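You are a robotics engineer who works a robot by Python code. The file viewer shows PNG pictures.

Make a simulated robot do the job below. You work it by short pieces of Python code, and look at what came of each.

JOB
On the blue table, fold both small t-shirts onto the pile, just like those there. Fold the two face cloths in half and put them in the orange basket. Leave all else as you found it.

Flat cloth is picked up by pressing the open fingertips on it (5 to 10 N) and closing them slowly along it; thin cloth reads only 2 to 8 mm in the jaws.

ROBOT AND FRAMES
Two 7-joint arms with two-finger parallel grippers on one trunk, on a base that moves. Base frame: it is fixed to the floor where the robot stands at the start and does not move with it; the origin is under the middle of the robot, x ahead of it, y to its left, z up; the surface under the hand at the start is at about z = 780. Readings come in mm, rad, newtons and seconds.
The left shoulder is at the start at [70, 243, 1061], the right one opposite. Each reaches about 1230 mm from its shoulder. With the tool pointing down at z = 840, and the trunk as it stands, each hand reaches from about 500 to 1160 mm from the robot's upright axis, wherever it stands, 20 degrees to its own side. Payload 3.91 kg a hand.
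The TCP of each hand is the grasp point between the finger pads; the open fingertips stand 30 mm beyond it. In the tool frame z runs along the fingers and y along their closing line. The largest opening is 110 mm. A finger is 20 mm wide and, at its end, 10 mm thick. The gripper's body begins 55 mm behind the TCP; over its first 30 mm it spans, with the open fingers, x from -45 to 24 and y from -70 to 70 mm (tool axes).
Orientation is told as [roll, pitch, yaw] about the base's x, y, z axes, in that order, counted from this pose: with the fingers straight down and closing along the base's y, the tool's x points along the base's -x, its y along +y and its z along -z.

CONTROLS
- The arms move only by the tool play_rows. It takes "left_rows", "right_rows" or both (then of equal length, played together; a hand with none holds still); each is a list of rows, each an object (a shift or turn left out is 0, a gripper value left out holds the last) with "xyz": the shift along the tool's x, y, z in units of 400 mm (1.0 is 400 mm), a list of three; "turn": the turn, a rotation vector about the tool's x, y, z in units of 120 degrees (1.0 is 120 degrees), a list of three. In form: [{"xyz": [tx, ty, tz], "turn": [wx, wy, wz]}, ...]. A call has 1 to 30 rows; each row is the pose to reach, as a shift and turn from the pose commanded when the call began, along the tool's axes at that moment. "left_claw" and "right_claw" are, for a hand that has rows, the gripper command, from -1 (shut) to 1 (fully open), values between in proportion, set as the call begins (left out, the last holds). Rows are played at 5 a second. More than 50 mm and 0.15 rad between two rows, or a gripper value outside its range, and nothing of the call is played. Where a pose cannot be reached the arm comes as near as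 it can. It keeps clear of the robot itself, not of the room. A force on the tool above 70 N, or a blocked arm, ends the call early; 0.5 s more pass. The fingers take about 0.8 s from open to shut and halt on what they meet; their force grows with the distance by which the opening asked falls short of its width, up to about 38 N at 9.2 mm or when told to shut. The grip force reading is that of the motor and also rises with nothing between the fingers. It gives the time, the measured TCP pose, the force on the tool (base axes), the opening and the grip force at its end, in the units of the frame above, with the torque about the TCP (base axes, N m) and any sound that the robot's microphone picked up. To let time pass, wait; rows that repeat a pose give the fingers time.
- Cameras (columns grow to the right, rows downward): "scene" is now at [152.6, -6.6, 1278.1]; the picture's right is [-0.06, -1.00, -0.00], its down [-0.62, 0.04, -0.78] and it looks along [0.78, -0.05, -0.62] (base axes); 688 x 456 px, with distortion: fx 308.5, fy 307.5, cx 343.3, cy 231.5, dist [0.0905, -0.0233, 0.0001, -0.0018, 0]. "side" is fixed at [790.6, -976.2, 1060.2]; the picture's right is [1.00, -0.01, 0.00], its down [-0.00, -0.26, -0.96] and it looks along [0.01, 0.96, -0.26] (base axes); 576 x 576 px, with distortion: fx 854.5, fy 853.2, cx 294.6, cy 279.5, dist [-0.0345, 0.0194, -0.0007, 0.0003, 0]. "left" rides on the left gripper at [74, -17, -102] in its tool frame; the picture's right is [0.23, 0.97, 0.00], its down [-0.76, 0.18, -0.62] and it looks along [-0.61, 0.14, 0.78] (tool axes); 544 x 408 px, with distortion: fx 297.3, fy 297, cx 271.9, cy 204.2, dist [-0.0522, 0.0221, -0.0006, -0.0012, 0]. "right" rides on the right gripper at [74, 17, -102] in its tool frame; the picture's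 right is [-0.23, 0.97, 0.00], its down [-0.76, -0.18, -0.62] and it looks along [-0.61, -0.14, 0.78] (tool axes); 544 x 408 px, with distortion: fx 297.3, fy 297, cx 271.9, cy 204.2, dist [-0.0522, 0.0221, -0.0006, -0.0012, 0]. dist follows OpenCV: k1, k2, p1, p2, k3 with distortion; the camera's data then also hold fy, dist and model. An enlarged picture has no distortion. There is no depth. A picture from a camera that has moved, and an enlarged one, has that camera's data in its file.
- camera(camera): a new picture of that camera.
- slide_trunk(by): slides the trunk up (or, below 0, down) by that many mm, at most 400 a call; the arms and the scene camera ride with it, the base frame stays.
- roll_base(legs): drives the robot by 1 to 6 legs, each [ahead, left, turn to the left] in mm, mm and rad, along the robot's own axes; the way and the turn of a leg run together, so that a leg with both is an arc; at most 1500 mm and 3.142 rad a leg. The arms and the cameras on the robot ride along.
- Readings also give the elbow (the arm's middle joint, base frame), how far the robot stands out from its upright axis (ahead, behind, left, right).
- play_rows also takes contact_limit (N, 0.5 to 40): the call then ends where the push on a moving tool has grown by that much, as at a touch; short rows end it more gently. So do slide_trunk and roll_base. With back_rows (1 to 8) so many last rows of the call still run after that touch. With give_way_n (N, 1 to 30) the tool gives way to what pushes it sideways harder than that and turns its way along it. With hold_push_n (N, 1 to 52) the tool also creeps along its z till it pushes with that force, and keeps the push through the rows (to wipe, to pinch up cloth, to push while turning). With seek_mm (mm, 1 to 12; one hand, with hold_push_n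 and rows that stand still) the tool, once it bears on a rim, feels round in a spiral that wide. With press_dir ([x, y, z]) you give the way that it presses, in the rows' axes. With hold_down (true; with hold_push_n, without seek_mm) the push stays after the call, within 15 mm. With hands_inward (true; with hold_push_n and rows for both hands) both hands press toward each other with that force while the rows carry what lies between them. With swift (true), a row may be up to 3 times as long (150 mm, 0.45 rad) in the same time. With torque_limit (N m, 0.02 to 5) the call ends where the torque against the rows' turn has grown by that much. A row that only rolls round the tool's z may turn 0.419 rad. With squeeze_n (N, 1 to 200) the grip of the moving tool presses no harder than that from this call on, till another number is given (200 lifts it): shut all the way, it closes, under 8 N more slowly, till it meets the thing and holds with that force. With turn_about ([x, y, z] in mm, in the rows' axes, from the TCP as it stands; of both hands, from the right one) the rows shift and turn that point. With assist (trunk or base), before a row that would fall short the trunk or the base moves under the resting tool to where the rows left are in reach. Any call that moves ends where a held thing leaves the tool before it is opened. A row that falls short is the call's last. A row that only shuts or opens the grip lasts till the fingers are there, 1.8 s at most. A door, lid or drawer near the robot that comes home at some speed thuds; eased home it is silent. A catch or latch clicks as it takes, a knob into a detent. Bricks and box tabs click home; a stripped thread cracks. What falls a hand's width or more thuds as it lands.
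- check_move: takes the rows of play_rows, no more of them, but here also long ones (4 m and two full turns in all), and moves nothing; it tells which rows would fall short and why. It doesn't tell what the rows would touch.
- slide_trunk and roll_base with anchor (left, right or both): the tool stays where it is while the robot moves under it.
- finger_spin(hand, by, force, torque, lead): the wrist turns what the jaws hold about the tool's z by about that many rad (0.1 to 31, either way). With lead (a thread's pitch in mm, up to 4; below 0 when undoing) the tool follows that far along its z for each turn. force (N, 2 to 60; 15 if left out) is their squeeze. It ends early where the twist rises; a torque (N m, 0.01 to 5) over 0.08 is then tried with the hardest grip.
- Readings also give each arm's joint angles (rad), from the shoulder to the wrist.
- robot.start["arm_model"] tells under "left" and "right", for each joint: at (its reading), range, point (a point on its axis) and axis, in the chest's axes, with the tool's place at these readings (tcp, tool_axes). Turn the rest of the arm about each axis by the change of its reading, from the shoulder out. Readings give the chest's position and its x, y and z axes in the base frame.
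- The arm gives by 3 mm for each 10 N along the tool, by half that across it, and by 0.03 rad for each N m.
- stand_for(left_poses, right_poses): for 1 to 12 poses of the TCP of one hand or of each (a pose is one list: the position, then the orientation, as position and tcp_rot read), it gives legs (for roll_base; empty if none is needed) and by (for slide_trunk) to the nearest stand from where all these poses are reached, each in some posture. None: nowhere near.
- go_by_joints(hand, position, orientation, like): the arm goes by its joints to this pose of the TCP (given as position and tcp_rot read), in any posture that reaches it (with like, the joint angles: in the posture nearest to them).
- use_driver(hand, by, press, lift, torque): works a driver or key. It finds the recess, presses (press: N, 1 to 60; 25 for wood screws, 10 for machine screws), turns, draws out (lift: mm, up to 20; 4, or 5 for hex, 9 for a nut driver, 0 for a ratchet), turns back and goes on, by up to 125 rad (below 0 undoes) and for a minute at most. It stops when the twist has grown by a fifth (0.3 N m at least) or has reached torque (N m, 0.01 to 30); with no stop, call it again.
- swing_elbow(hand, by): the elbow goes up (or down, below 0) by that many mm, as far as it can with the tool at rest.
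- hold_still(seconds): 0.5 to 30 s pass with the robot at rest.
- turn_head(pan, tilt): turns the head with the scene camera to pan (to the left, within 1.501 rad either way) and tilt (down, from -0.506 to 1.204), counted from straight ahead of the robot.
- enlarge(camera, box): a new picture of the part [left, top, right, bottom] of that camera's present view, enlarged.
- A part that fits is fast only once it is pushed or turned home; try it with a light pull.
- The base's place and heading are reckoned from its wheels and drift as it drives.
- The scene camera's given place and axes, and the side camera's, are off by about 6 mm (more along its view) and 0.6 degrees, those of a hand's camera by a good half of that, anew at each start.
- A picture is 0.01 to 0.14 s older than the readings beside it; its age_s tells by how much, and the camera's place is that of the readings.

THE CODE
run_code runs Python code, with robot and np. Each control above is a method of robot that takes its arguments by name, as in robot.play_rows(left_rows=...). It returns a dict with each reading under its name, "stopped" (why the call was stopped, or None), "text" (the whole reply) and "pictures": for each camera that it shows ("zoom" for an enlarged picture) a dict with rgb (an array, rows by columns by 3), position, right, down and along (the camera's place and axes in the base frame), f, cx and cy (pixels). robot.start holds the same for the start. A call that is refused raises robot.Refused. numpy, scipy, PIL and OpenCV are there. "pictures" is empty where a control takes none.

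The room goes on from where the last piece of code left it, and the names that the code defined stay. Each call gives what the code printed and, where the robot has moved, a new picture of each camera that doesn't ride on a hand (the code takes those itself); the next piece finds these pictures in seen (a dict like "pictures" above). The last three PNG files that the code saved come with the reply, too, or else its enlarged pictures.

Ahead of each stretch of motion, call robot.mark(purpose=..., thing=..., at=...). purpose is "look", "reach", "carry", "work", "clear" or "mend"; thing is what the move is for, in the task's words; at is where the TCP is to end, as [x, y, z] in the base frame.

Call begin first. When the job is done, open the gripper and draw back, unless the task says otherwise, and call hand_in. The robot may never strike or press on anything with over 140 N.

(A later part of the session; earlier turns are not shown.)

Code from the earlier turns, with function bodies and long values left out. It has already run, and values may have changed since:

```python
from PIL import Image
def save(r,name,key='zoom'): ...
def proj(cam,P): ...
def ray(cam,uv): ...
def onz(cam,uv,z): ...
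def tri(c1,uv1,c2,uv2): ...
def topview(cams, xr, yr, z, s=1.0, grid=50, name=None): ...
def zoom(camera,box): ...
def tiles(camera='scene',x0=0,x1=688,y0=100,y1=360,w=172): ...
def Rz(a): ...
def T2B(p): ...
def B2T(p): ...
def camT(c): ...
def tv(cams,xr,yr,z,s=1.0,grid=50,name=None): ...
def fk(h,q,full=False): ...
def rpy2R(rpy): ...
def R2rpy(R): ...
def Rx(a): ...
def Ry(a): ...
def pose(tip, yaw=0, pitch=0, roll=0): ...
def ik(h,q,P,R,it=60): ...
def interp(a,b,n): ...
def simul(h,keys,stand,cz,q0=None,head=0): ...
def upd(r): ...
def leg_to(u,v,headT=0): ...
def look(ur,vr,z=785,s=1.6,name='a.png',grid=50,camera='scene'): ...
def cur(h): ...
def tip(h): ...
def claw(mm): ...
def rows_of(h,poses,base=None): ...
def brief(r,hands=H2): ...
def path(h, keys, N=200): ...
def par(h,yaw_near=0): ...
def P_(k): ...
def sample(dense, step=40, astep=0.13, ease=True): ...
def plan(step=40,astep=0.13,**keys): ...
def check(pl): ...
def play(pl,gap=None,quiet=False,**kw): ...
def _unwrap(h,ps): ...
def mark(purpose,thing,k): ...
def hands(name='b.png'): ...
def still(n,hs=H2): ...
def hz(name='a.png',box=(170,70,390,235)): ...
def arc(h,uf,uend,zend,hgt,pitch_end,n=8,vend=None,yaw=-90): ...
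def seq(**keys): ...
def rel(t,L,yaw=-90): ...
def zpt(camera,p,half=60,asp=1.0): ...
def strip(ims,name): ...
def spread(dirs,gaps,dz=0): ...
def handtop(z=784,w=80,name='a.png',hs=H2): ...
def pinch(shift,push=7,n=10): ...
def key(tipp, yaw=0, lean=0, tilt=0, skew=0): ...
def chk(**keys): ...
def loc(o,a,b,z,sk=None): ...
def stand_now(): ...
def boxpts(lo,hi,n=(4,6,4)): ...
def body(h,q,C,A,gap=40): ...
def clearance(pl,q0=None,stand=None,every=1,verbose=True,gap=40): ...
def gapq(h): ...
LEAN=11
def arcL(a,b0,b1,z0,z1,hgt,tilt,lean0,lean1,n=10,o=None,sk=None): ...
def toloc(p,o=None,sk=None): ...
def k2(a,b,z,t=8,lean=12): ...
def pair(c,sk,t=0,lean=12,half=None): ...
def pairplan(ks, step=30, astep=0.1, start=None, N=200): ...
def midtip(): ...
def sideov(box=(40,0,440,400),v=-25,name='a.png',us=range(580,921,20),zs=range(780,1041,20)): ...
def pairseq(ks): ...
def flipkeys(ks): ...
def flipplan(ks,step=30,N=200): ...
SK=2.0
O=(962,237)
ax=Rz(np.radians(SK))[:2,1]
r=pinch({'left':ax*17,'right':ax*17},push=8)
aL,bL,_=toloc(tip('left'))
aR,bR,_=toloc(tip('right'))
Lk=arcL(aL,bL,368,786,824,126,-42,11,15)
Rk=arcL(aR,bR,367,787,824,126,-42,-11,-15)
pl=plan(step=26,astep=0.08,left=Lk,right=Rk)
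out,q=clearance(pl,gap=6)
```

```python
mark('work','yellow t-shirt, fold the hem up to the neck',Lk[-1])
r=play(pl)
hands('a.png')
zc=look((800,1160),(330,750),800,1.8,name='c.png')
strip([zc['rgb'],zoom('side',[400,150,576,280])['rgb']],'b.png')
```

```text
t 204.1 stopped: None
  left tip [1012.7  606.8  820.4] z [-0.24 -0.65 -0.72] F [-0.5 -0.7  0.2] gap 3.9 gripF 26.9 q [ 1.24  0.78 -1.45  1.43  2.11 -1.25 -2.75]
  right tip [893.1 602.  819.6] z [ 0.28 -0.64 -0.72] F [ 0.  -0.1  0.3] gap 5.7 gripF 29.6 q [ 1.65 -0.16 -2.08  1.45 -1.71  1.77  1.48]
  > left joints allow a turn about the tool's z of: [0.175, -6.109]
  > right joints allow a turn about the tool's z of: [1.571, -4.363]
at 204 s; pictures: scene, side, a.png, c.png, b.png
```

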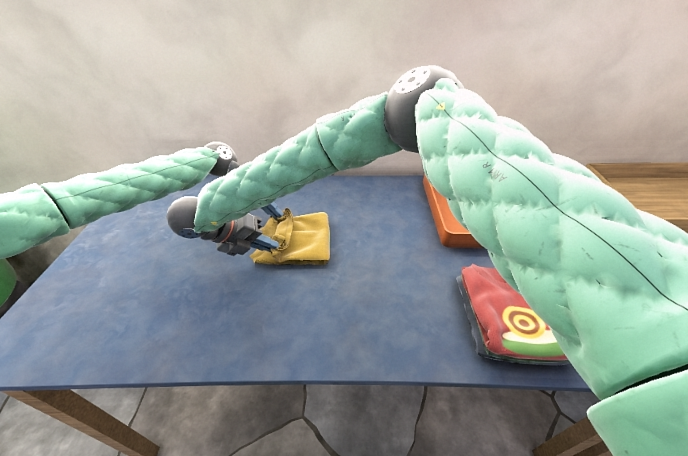

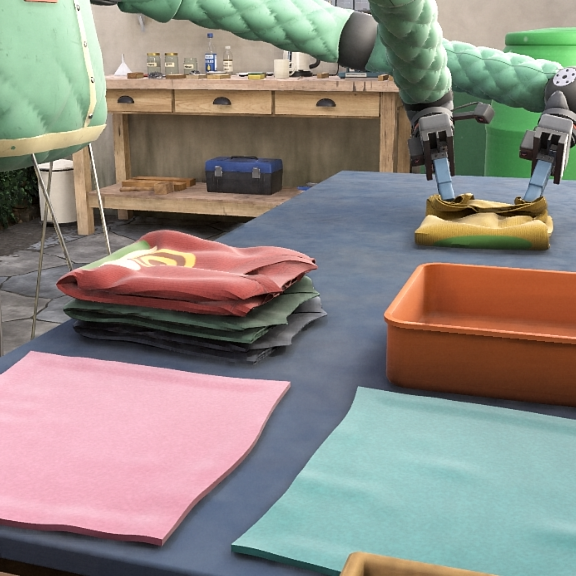

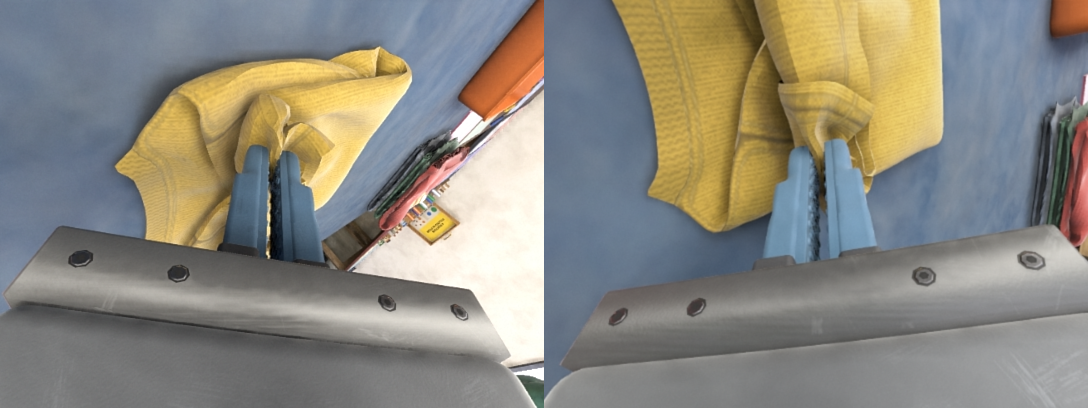

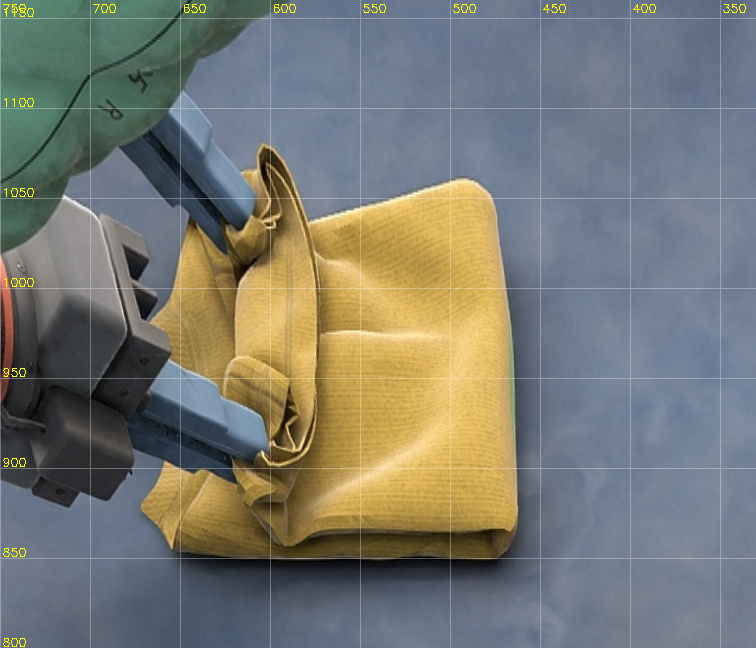

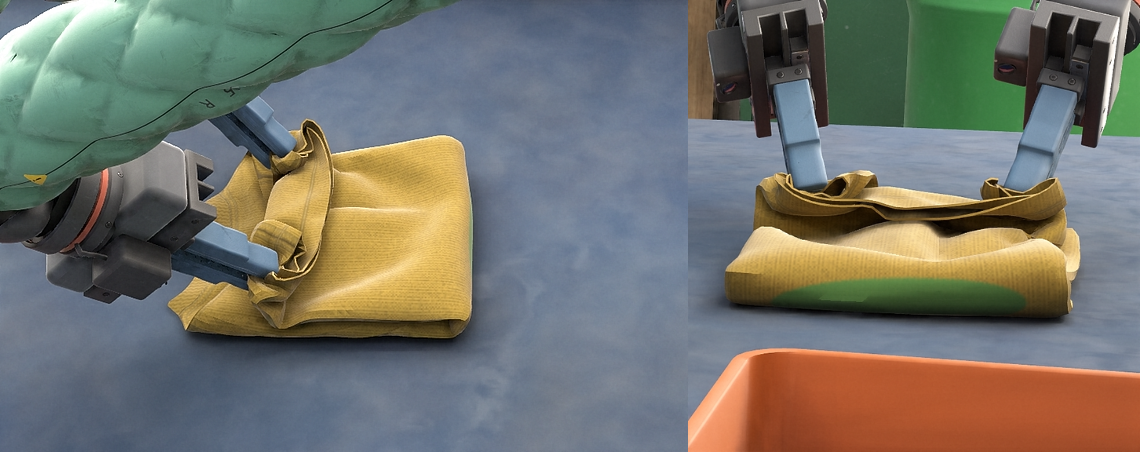

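```python
KK=[(367,827,-41),(365,832,-37),(362,831,-30),(360,827,-22),(358,822,-14),(357,816,-7),(358,811,0),(372,811,0),(390,811,0),(408,810,0),(426,810,0),(444,811,0),(453,818,0),(454,836,0),(440,858,0),(410,876,0),(370,884,0),(325,882,0),(285,868,0)]
Lk=[key(loc(O,63,b,z),-180,15,t,SK) for b,z,t in KK]; Rk=[key(loc(O,-56,b,z),-180,-15,t,SK) for b,z,t in KK]
pl=seq(left=Lk,right=Rk); out,q=clearance(pl,gap=58); check(pl)
mark('clear','yellow t-shirt',Lk[-1])
r=play(pl,gap=58)
hands('a.png')
zc=look((800,1160),(330,750),800,1.8,name='c.png')
strip([zc['rgb'],zoom('side',[400,150,576,280])['rgb']],'b.png')
```

```text
closest (0, 27, 'forearm', 'wrist') end (18, 46, 'body', 'camera') max ik err 0 lowest body z 836 {'left': array([ 1.5 ,  0.5 , -1.68,  1.41,  1.74, -1.58, -2.2 ]), 'right': array([ 1.59,  0.34, -1.82,  1.86, -1.89,  1.31,  1.55])}
19 rows; check: every row is in reach
t 208.5 stopped: None
  left tip [1014.9  523.4  868.5] z [-0.26 -0.01 -0.97] F [-1.1 -0.8 -0.1] gap 58.0 gripF 0.1 q [ 1.53  0.52 -1.72  1.45  1.76 -1.55 -2.2 ]
  right tip [895.3 519.8 867.9] z [ 0.26  0.01 -0.97] F [-0.4  0.2  0.6] gap 57.7 gripF 0.1 q [ 1.64  0.33 -1.86  1.88 -1.88  1.29  1.59]
  > left joints allow a turn about the tool's z of: [0.698, -5.411]
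  > right joints allow a turn about the tool's z of: [1.92, -4.538]
at 208 s; pictures: scene, side, a.png, c.png, b.png
```

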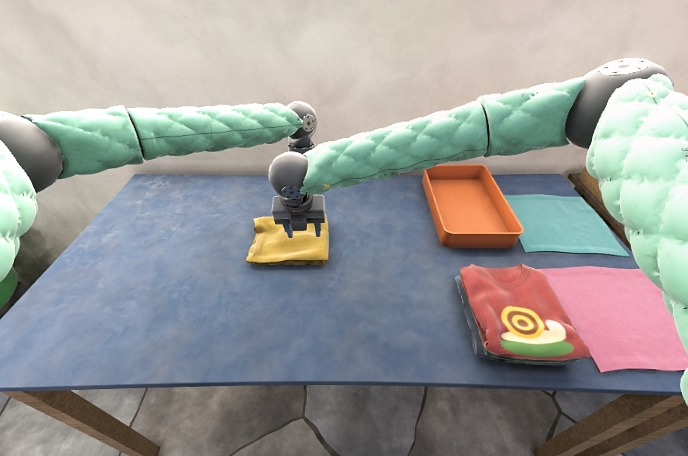

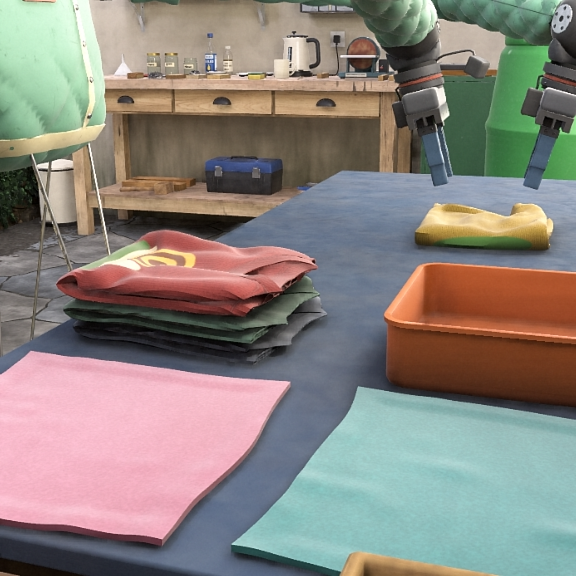

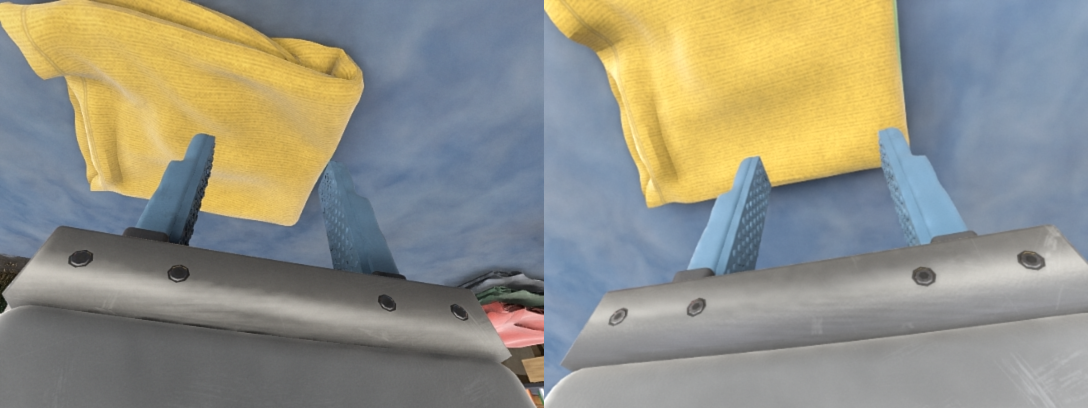

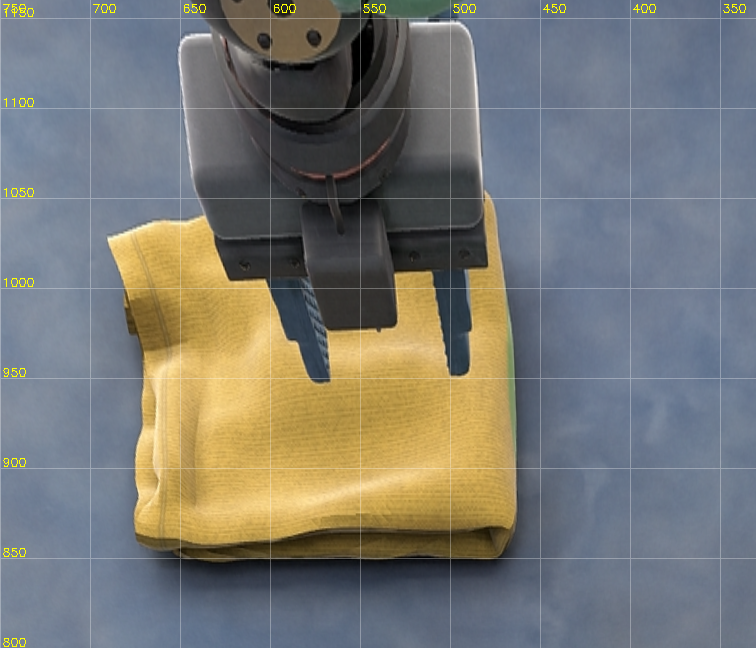

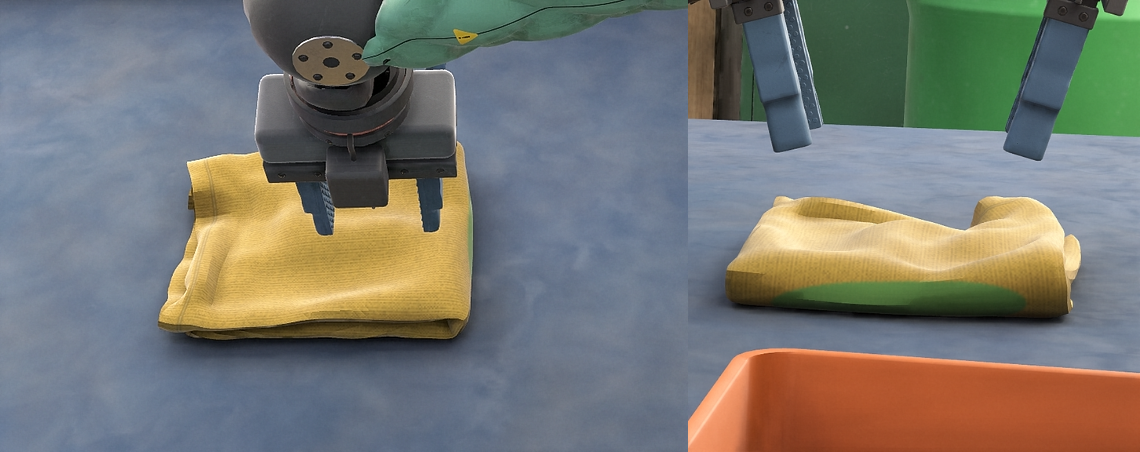

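```python
O2=(952,468); SK2=2.8
pl=plan(left=[k2(56,8,835)],right=[k2(-56,8,835)],step=25)
out,q=clearance(pl,gap=56); check(pl)
mark('reach','yellow t-shirt, folded edge',k2(56,8,790))
r=play(pl,gap=56)
handtop(795,70); hands('b.png')
```

```text
closest (3, 24, 'body', 'camera') end (3, 24, 'body', 'camera') max ik err 0 lowest body z 899 {'left': array([ 1.52,  0.4 , -1.79,  1.41,  1.68, -1.55, -2.08]), 'right': array([ 1.54,  0.47, -1.83,  1.9 , -1.89,  1.16,  1.48])}
4 rows; check: every row is in reach
t 209.9 stopped: None
  left tip [1007.7  478.4  834.4] z [-0.21  0.13 -0.97] F [-0.4 -0.4  0.2] gap 55.1 gripF 0.1 q [ 1.53  0.41 -1.78  1.44  1.67 -1.56 -2.07]
  right tip [895.5 472.2 835.6] z [ 0.2   0.14 -0.97] F [-0.2 -0.3  0.4] gap 54.9 gripF 0.0 q [ 1.58  0.47 -1.86  1.92 -1.88  1.14  1.51]
  > left joints allow a turn about the tool's z of: [0.873, -5.061]
  > right joints allow a turn about the tool's z of: [1.571, -4.538]
at 210 s; pictures: scene, side, a.png, b.png
```

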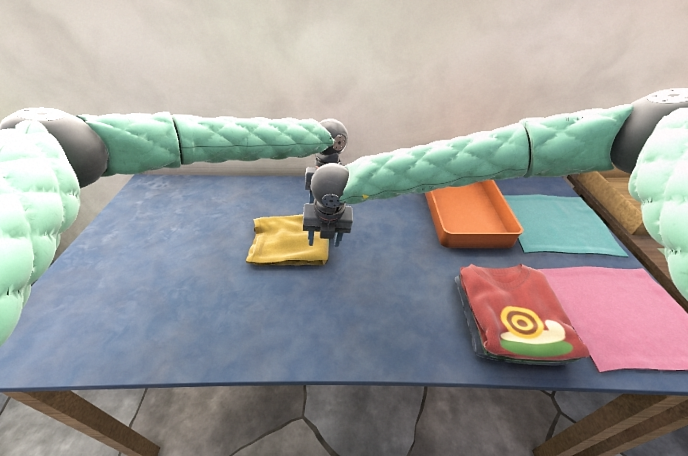

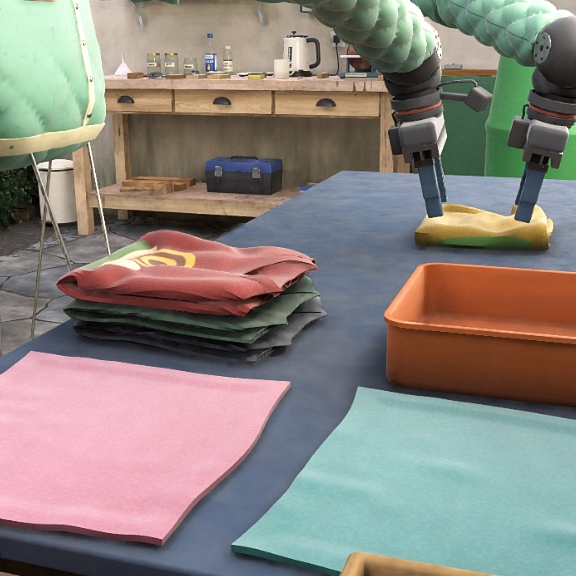

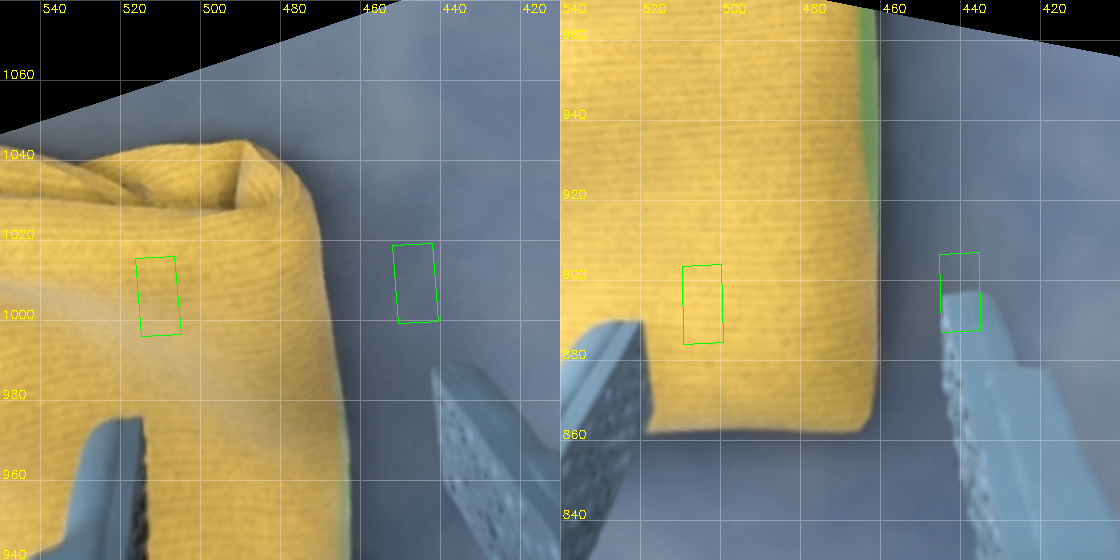

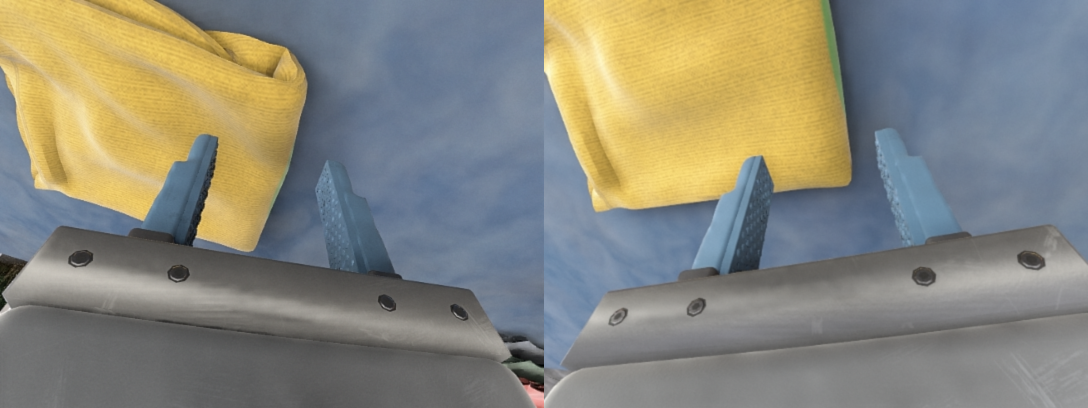

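```python
ax2=Rz(np.radians(SK2))[:2,1]
pl=plan(step=14,left=[k2(55,10,792,7)],right=[k2(-57,7,792,7)])
mark('work','yellow t-shirt, grip the folded edge',k2(55,30,788,7))
r=play(pl,quiet=True)
r=upd(robot.play_rows(**still(4),hold_push_n=7)); brief(r)
r=pinch({'left':ax2*21,'right':ax2*21},push=7,n=13)
hz('b.png',(140,40,420,250))
Image.fromarray(zoom('side',[400,150,576,280])['rgb']).save('c.png')
```

```text
t 213.7 stopped: None
  left tip [1005.5  482.1  787.1] z [-0.21  0.11 -0.97] F [-0.1 -0.8  3.7] gap 55.1 gripF 0.1 q [ 1.48  0.41 -1.8   1.42  1.64 -1.5  -2.08]
  right tip [895.7 473.5 787.9] z [ 0.2   0.14 -0.97] F [-0.3  0.   2.2] gap 54.9 gripF 0.3 q [ 1.52  0.45 -1.88  1.88 -1.95  1.12  1.51]
  > left joints allow a turn about the tool's z of: [0.873, -5.061]
  > right joints allow a turn about the tool's z of: [1.571, -4.538]
mid 217.0 [14.6, 15.3]
t 218.2 stopped: None
  left tip [1003.9  503.2  788.1] z [-0.21  0.11 -0.97] F [-3.7  0.3  9.6] gap 8.1 gripF 28.2 q [ 1.48  0.44 -1.79  1.44  1.64 -1.5  -2.09]
  right tip [895.9 495.2 788.8] z [ 0.2   0.14 -0.97] F [-0.1 -1.2  6.4] gap 7.8 gripF 29.1 q [ 1.51  0.42 -1.87  1.86 -1.94  1.13  1.52]
  > left joints allow a turn about the tool's z of: [0.873, -5.061]
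  > right joints allow a turn about the tool's z of: [1.571, -4.538]
at 218 s; pictures: scene, side, b.png, c.png
```

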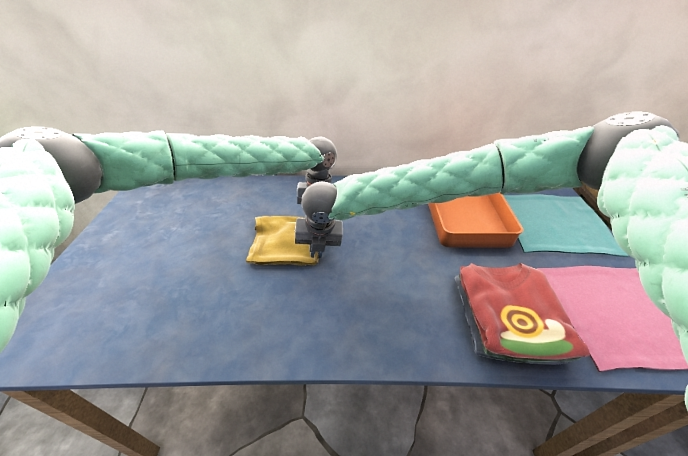

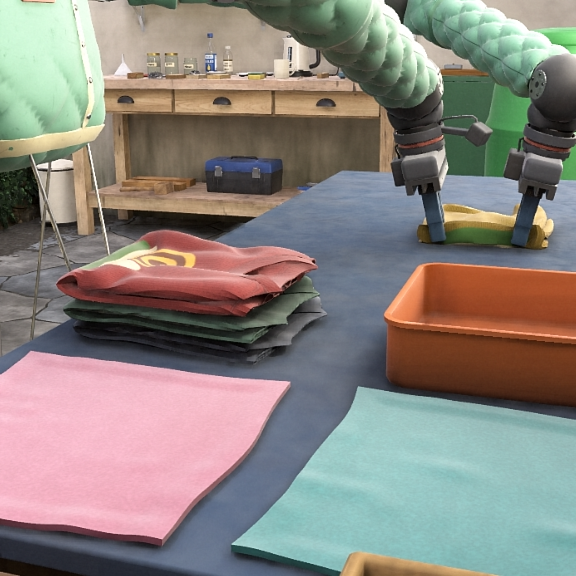

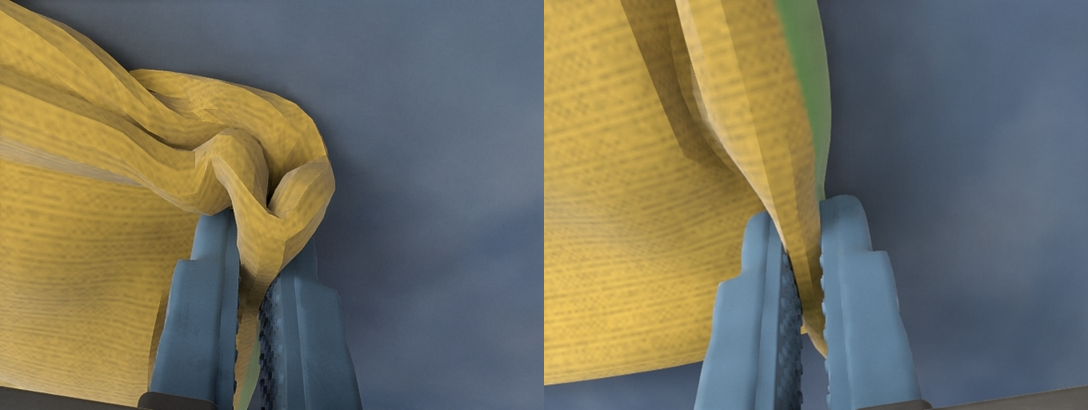

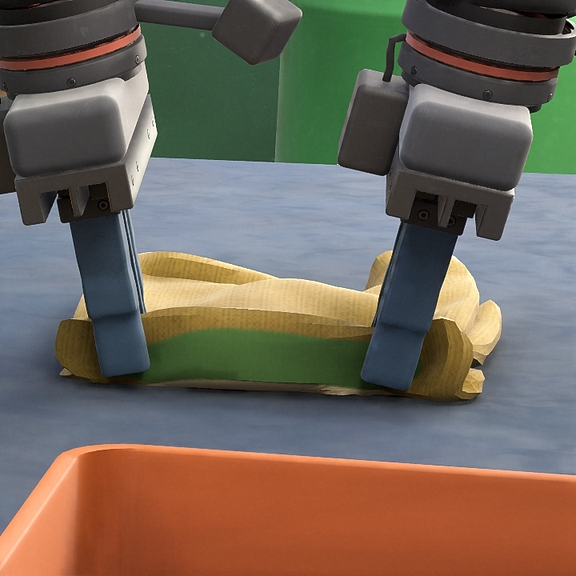

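```python
cL,cR=tip('left'),tip('right'); mid0=(cL+cR)/2; HALF=np.linalg.norm(cL-cR)/2; sk0=np.degrees(np.arctan2(*(cL-cR)[1::-1])); print(mid0,HALF,sk0)
st=[*mid0,sk0,7,12]
ks=[[mid0[0]-1,mid0[1]+14,850,sk0,12,12],[mid0[0]-3,mid0[1]+50,920,sk0,12,13],[mid0[0]-6,mid0[1]+88,985,sk0,5,14],[942,mid0[1]+80,1050,15,0,14],[945,450,1092,45,0,14],[960,270,1105,78,0,14],[975,115,1105,90,0,14]]
pl=pairplan(ks,start=st,step=30,astep=0.1)
out,q=clearance(pl,gap=8); check(pl)
mark('carry','yellow t-shirt',pair([805,77,1105],90)[0])
r=play(pl)
if not r['stopped']:
    r=upd(robot.roll_base(legs=[leg_to(10,380)])); brief(r); print(B2T(list(r['robot x, y, heading'][:2])+[0]),np.degrees(r['robot x, y, heading'][2]))
zc=look((540,900),(-100,260),850,2.4,name='a.png',grid=20)
Z1=zoom('scene',[400,90,560,300]); Z2=zoom('side',[40,0,420,380])
strip([Z1['rgb'],Z2['rgb']],'b.png')
ca,cb=hands('c.png')
o1=tv(ca,(560,900),(-80,220),850,1.8,grid=20); o2=tv(cb,(560,900),(-80,220),850,1.8,grid=20)
Image.fromarray(np.hstack([o1,o2])).save('c.png')
```

```text
[949.88505015 499.20986624 788.43036173] 54.125390444335515 4.225649802124793
  closest (0, 21, 'body', 'camera') end (28, 30, 'body', 'camera') max ik err 0 lowest body z 866 {'left': array([ 1.8 ,  0.1 , -1.66,  1.36,  1.88, -1.33, -0.34]), 'right': array([ 1.75,  1.03, -1.59,  1.68, -1.27,  1.54, -0.9 ])}
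29 rows; check: every row is in reach
t 224.7 stopped: None
  left tip [ 973.7  169.3 1102.5] z [ 0.   -0.25 -0.97] F [-0.7 -0.5  0.2] gap 7.0 gripF 28.7 q [ 1.83  0.12 -1.69  1.41  1.9  -1.29 -0.32]
  right tip [ 975.2   61.  1102.8] z [-0.    0.24 -0.97] F [-0.3  0.   0.1] gap 7.0 gripF 31.5 q [ 1.72  1.04 -1.54  1.71 -1.29  1.56 -0.87]
  > left joints allow a turn about the tool's z of: [2.618, -3.84]
  > right joints allow a turn about the tool's z of: [4.014, -2.094]
t 227.0 stopped: None
  left tip [ 803.9  132.2 1104. ] z [ 0.   -0.24 -0.97] F [-0.2 -0.6 -0.3] gap 7.0 gripF 28.3 q [ 1.83  0.12 -1.69  1.41  1.9  -1.29 -0.32]
  right tip [ 806.3   24.1 1104.2] z [ 0.    0.24 -0.97] F [-0.6 -0.2  0.5] gap 7.0 gripF 31.7 q [ 1.72  1.04 -1.54  1.71 -1.3   1.56 -0.87]
[ 15.21702677 382.05868934   0.        ] -16.730367617820036
at 229 s; pictures: scene, side, a.png, b.png, c.png
```

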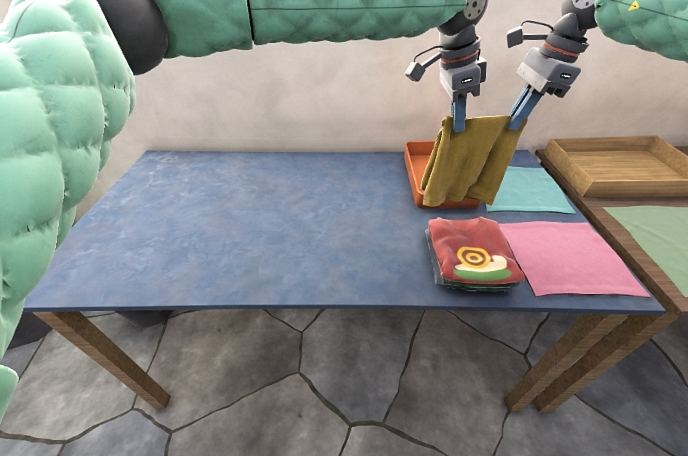

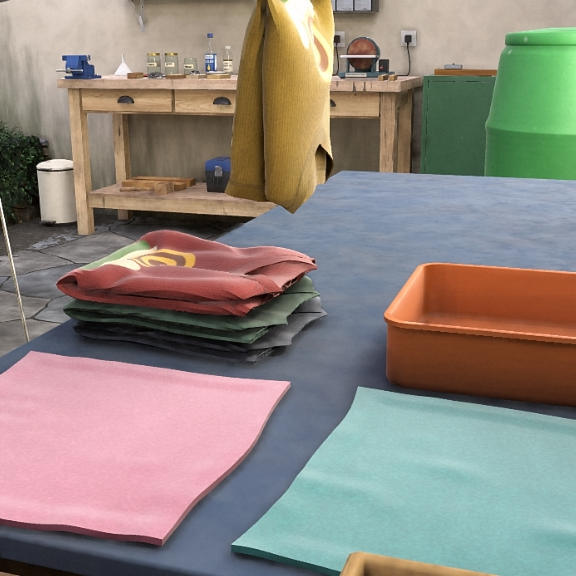

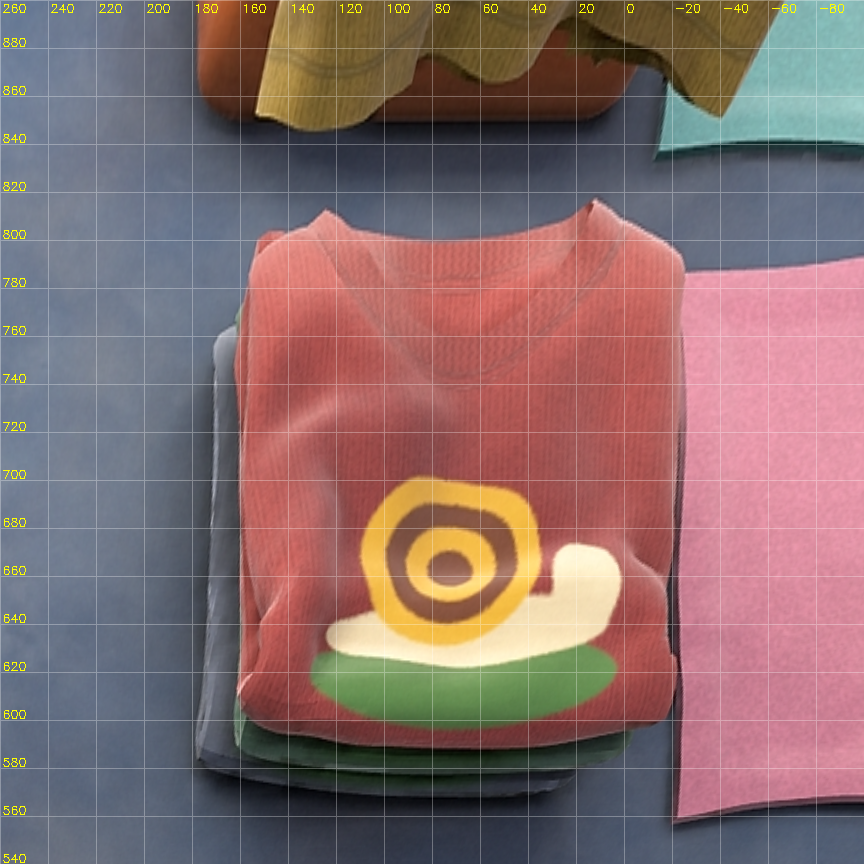

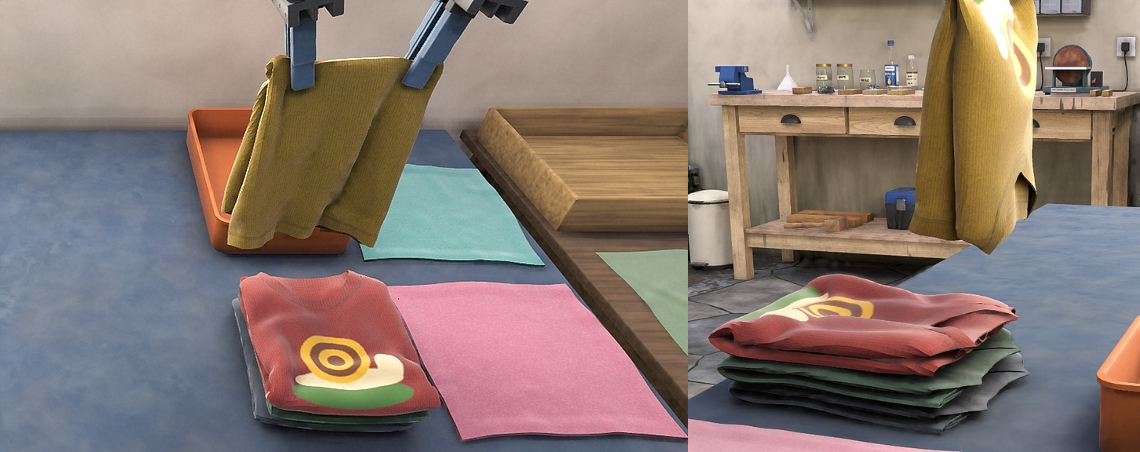

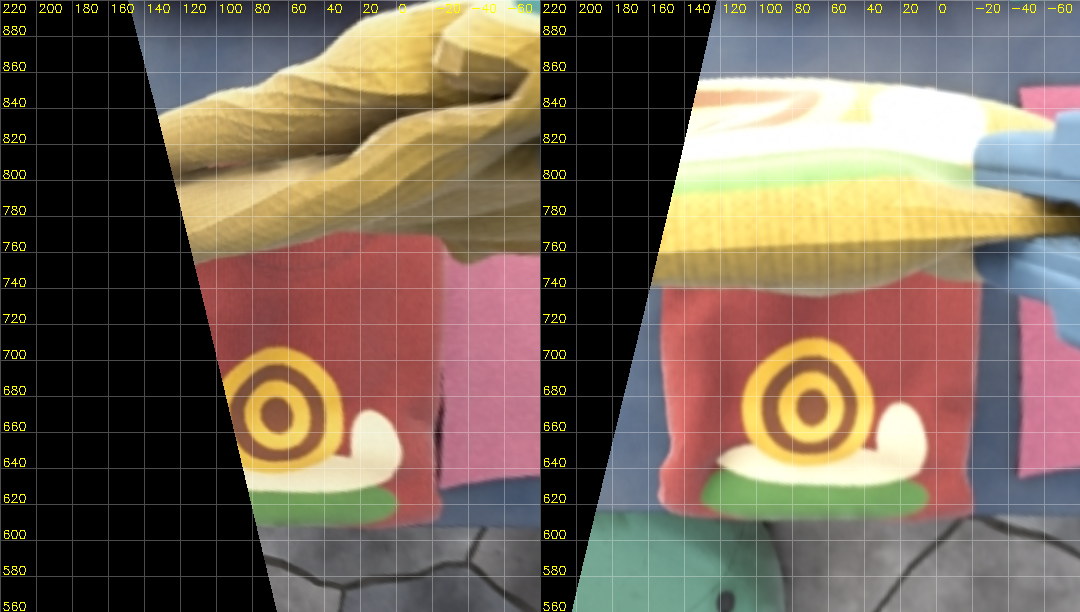

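```python
cL,cR=tip('left'),tip('right'); sk1=np.degrees(np.arctan2(*(cL-cR)[1::-1]))
st=[*midtip(),sk1,0,14]
ks=[[815,70,1082,90,-22,14],[822,66,1055,90,-42,14]]
pl=pairplan(ks,start=st,step=22,astep=0.09); check(pl)
mark('carry','yellow t-shirt onto the pile',pair([631,66,872],90,-48)[0])
r=play(pl)
robot.camera(camera='side'); sideov(v=-20)
```

```text
10 rows; check: every row is in reach
t 231.7 stopped: None
  left tip [ 823.8  121.3 1054. ] z [ 0.65 -0.25 -0.72] F [-0.4 -0.1  0.2] gap 7.0 gripF 28.2 q [ 1.93  0.1  -1.93  1.72  1.05 -1.01  0.22]
  right tip [ 823.9   12.7 1055.6] z [ 0.65  0.24 -0.72] F [-0.3  0.   0.1] gap 6.8 gripF 30.9 q [ 1.57  1.26 -1.53  2.04 -1.93  0.92 -0.76]
  > left joints allow a turn about the tool's z of: [3.491, -3.84]
  > right joints allow a turn about the tool's z of: [3.84, -2.269]
at 232 s; pictures: scene, side, a.png
```

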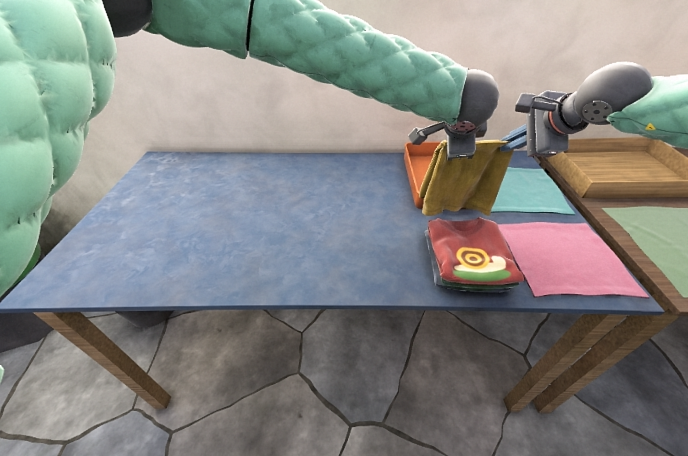

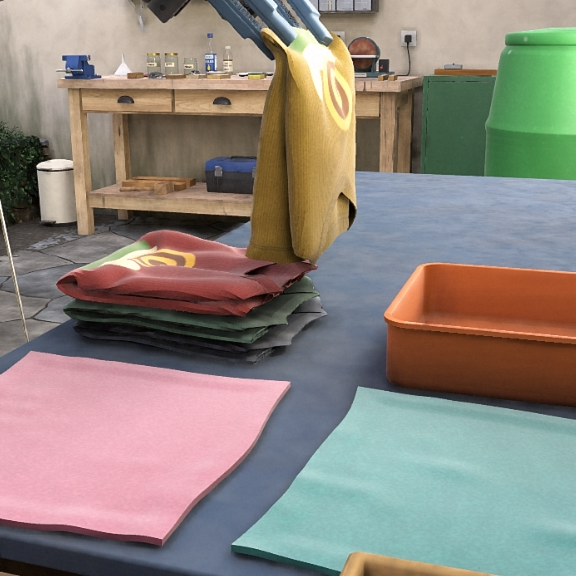

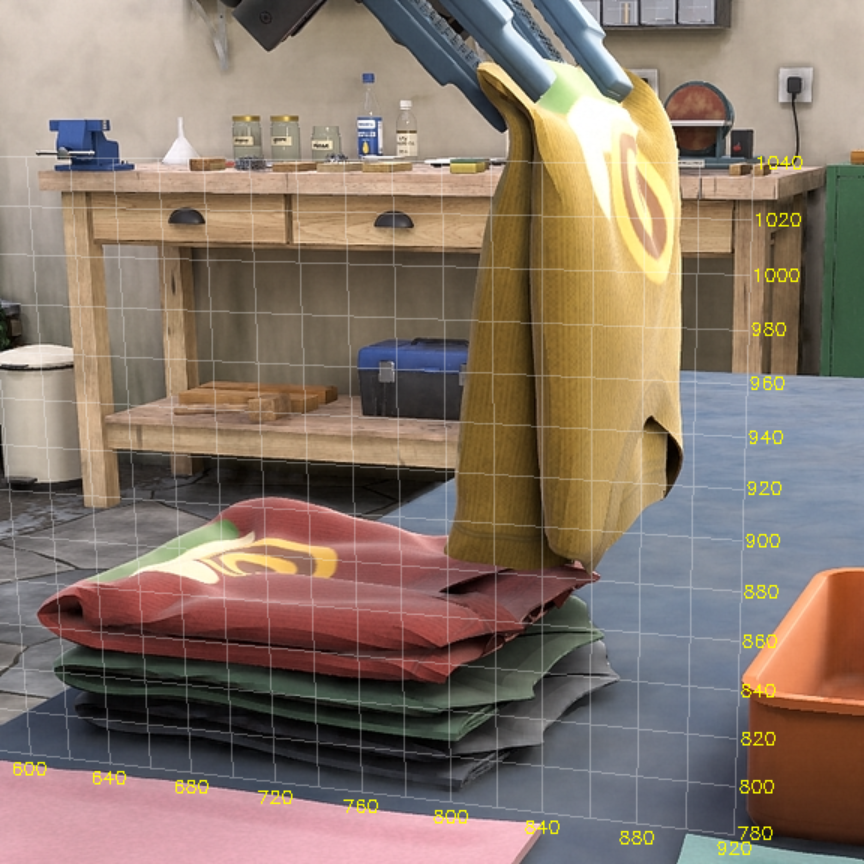

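```python
st=[*midtip(),90,-42,14]
ks=[[816,66,1030,90,-44,14],[793,66,1020,90,-46,14],[752,66,998,90,-48,14],[704,66,960,90,-48,14],[662,66,914,90,-48,14],[634,66,874,90,-48,14]]
pl=pairplan(ks,start=st,step=16,astep=0.09)
out,q=clearance(pl,gap=8); check(pl)
r=play(pl)
robot.camera(camera='side')
sideov((0,100,360,380),v=-20,zs=range(780,941,20))
hands('b.png')
zc=look((540,900),(-100,260),875,2.4,name='c.png',grid=20)
```

```text
closest (0, 30, 'body', 'camera') end (18, 30, 'body', 'camera') max ik err 0 lowest body z 872 {'left': array([ 1.53,  0.07, -1.92,  2.01,  0.51, -1.43,  0.49]), 'right': array([ 1.11,  1.5 , -1.55,  2.36, -2.69,  0.68, -0.29])}
19 rows; check: every row is in reach
t 237.1 stopped: None
  left tip [633.5 120.9 874.5] z [ 0.72 -0.24 -0.65] F [-0.3  0.   0.3] gap 6.8 gripF 28.2 q [ 1.76 -0.03 -2.08  2.02  0.61 -1.31  0.7 ]
  right tip [633.2  11.8 872.3] z [ 0.72  0.24 -0.65] F [-0.3 -0.2  0.3] gap 6.8 gripF 31.1 q [ 1.22  1.51 -1.66  2.38 -2.7   0.68 -0.28]
  > left joints allow a turn about the tool's z of: [1.396, -3.665]
  > right joints allow a turn about the tool's z of: [3.316, -2.793]
at 240 s; pictures: scene, side, a.png, b.png, c.png
```

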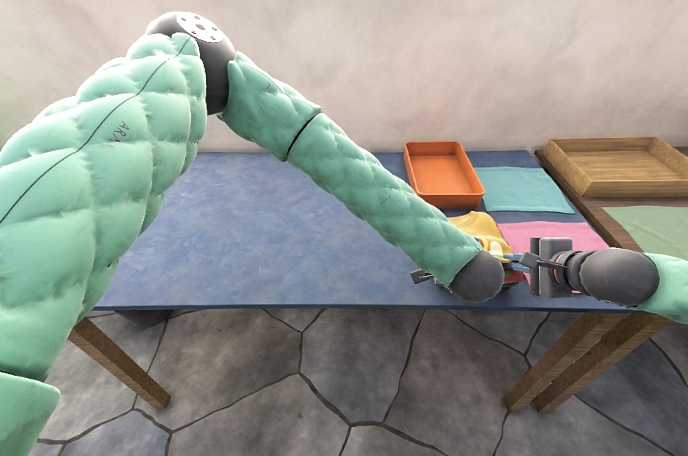

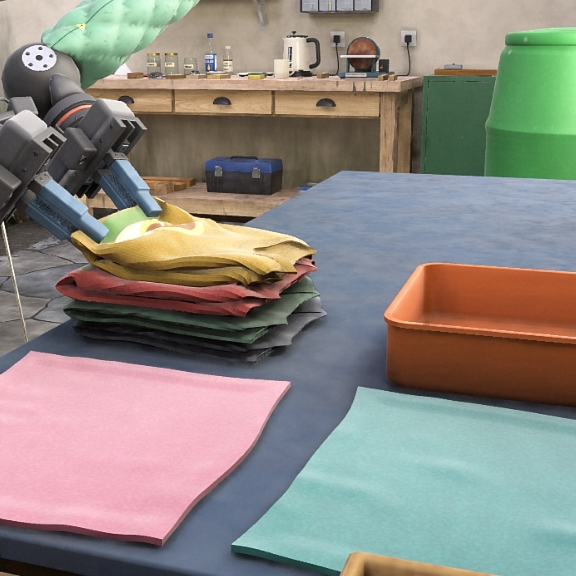

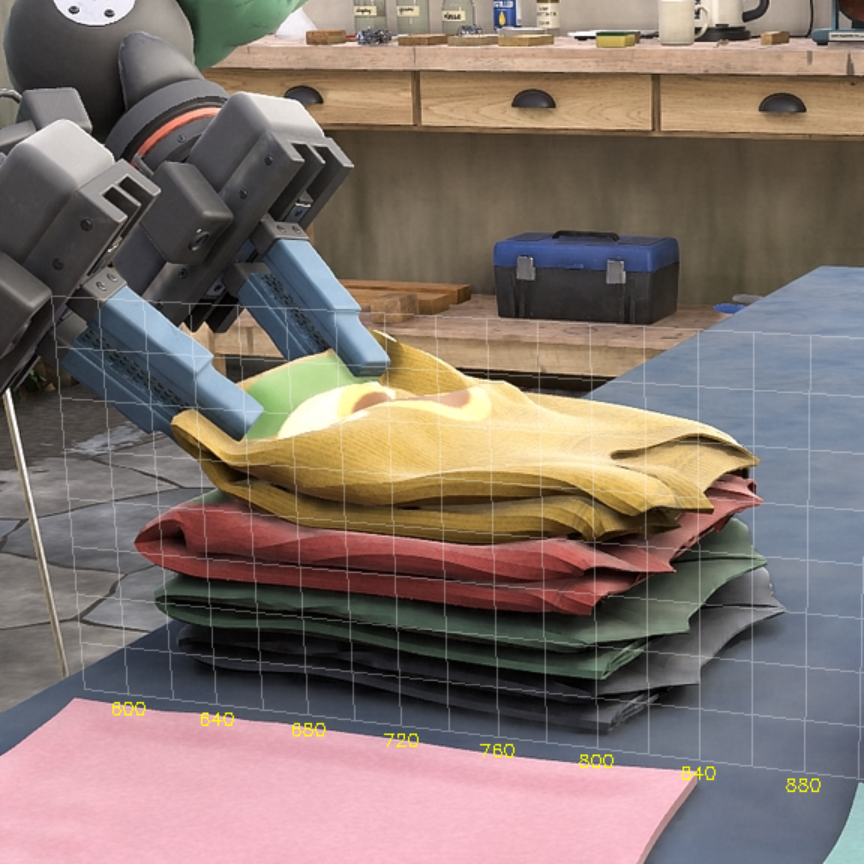

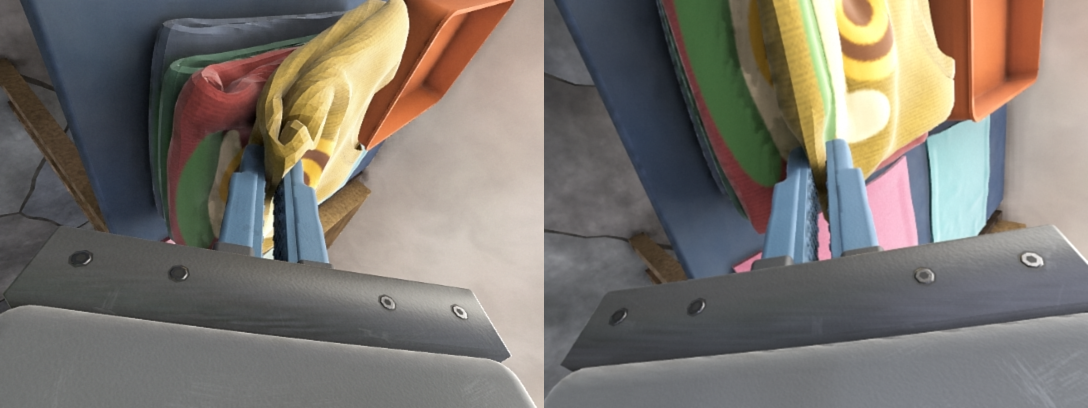

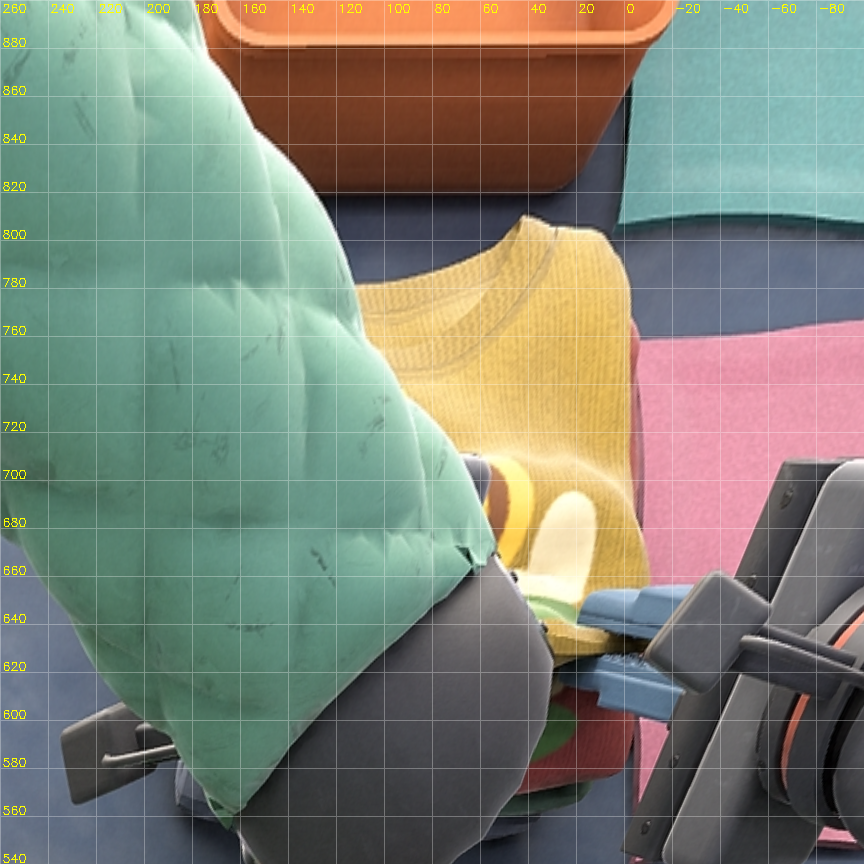

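```python
ca=robot.camera(camera='left')['pictures']['left']; cb=robot.camera(camera='right')['pictures']['right']
Za=zoom('left',[140,0,440,225]); Zs=zoom('side',[180,180,380,380]); Zc=zoom('scene',[430,190,545,266])
Image.fromarray(Za['rgb']).save('a.png'); Image.fromarray(Zs['rgb']).save('b.png'); Image.fromarray(Zc['rgb']).save('c.png')
```

```text
at 240 s; pictures: a.png, b.png, c.png
```

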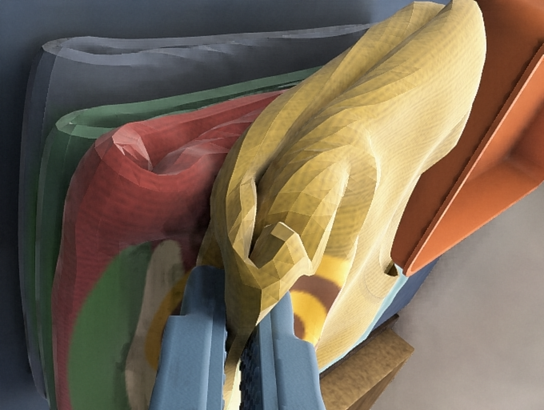

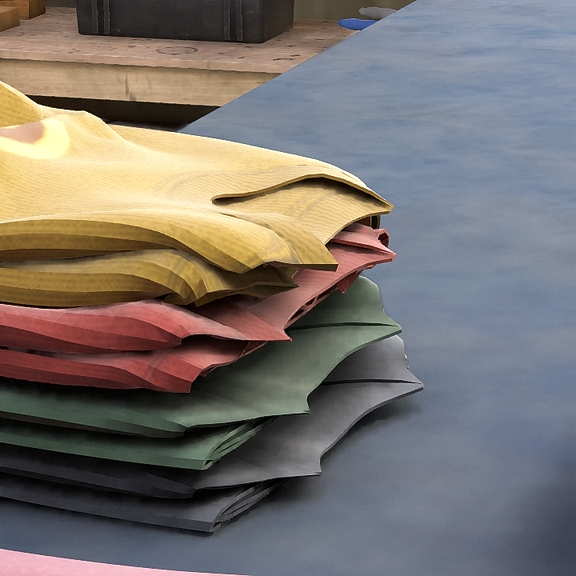

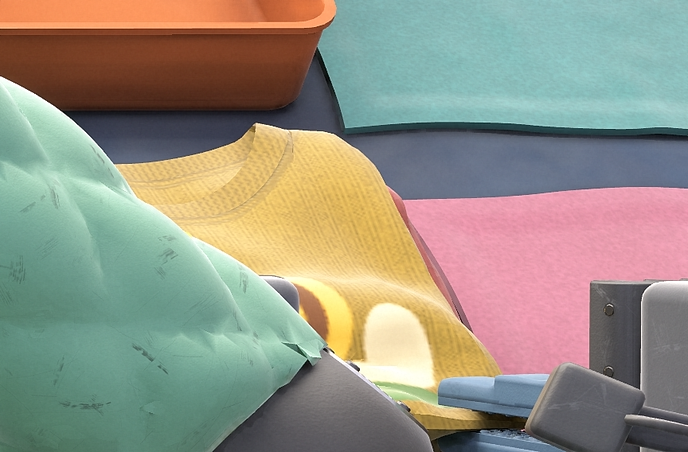

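```python
for nm,a,b in [('yellow neck right',(255,124),(336,268)),('yellow shoulder right',(352,142),(262,262))]:
    p,e=tri(Zc,a,Zs,b); print(nm,B2T(p).round(1),round(e,1))
for nm,a,b in [('pink neck right',(348,271),(289,339)),('pink neck left',(262,272),(394,253))]:
    p,e=tri(Z1,a,Zs,b); print(nm,B2T(p).round(1),round(e,1))
for z in (855,860,865,870): print(z,'yellow neck left',B2T(onz(Zs,(393,207),z)[0]).round(),'right',B2T(onz(Zs,(336,268),z)[0]).round())
for uv in [(486,50),(478,5),(455,0),(420,3)]: 
    p,e=tri(Za,uv,Zs,(393,207)); print(uv,B2T(p).round(),round(e,1))
```

```text
yellow neck right [828.8  32.8 859.6] 1.5
yellow shoulder right [812.6  -2.9 866.9] 9.1
pink neck right [821.9   8.6 843.1] 1.4
pink neck left [823.6 119.  842.3] 3.4
855 yellow neck left [819. 140. 855.] right [824.  51. 855.]
860 yellow neck left [824. 120. 860.] right [829.  33. 860.]
865 yellow neck left [830. 100. 865.] right [835.  15. 865.]
870 yellow neck left [835.  79. 870.] right [840.  -3. 870.]
(486, 50) [814. 151. 848.] 7.9
(478, 5) [808. 167. 841.] 15.1
(455, 0) [805. 168. 837.] 24.6
(420, 3) [801. 165. 831.] 38.7
at 240 s; pictures: none, as the robot has not moved
```

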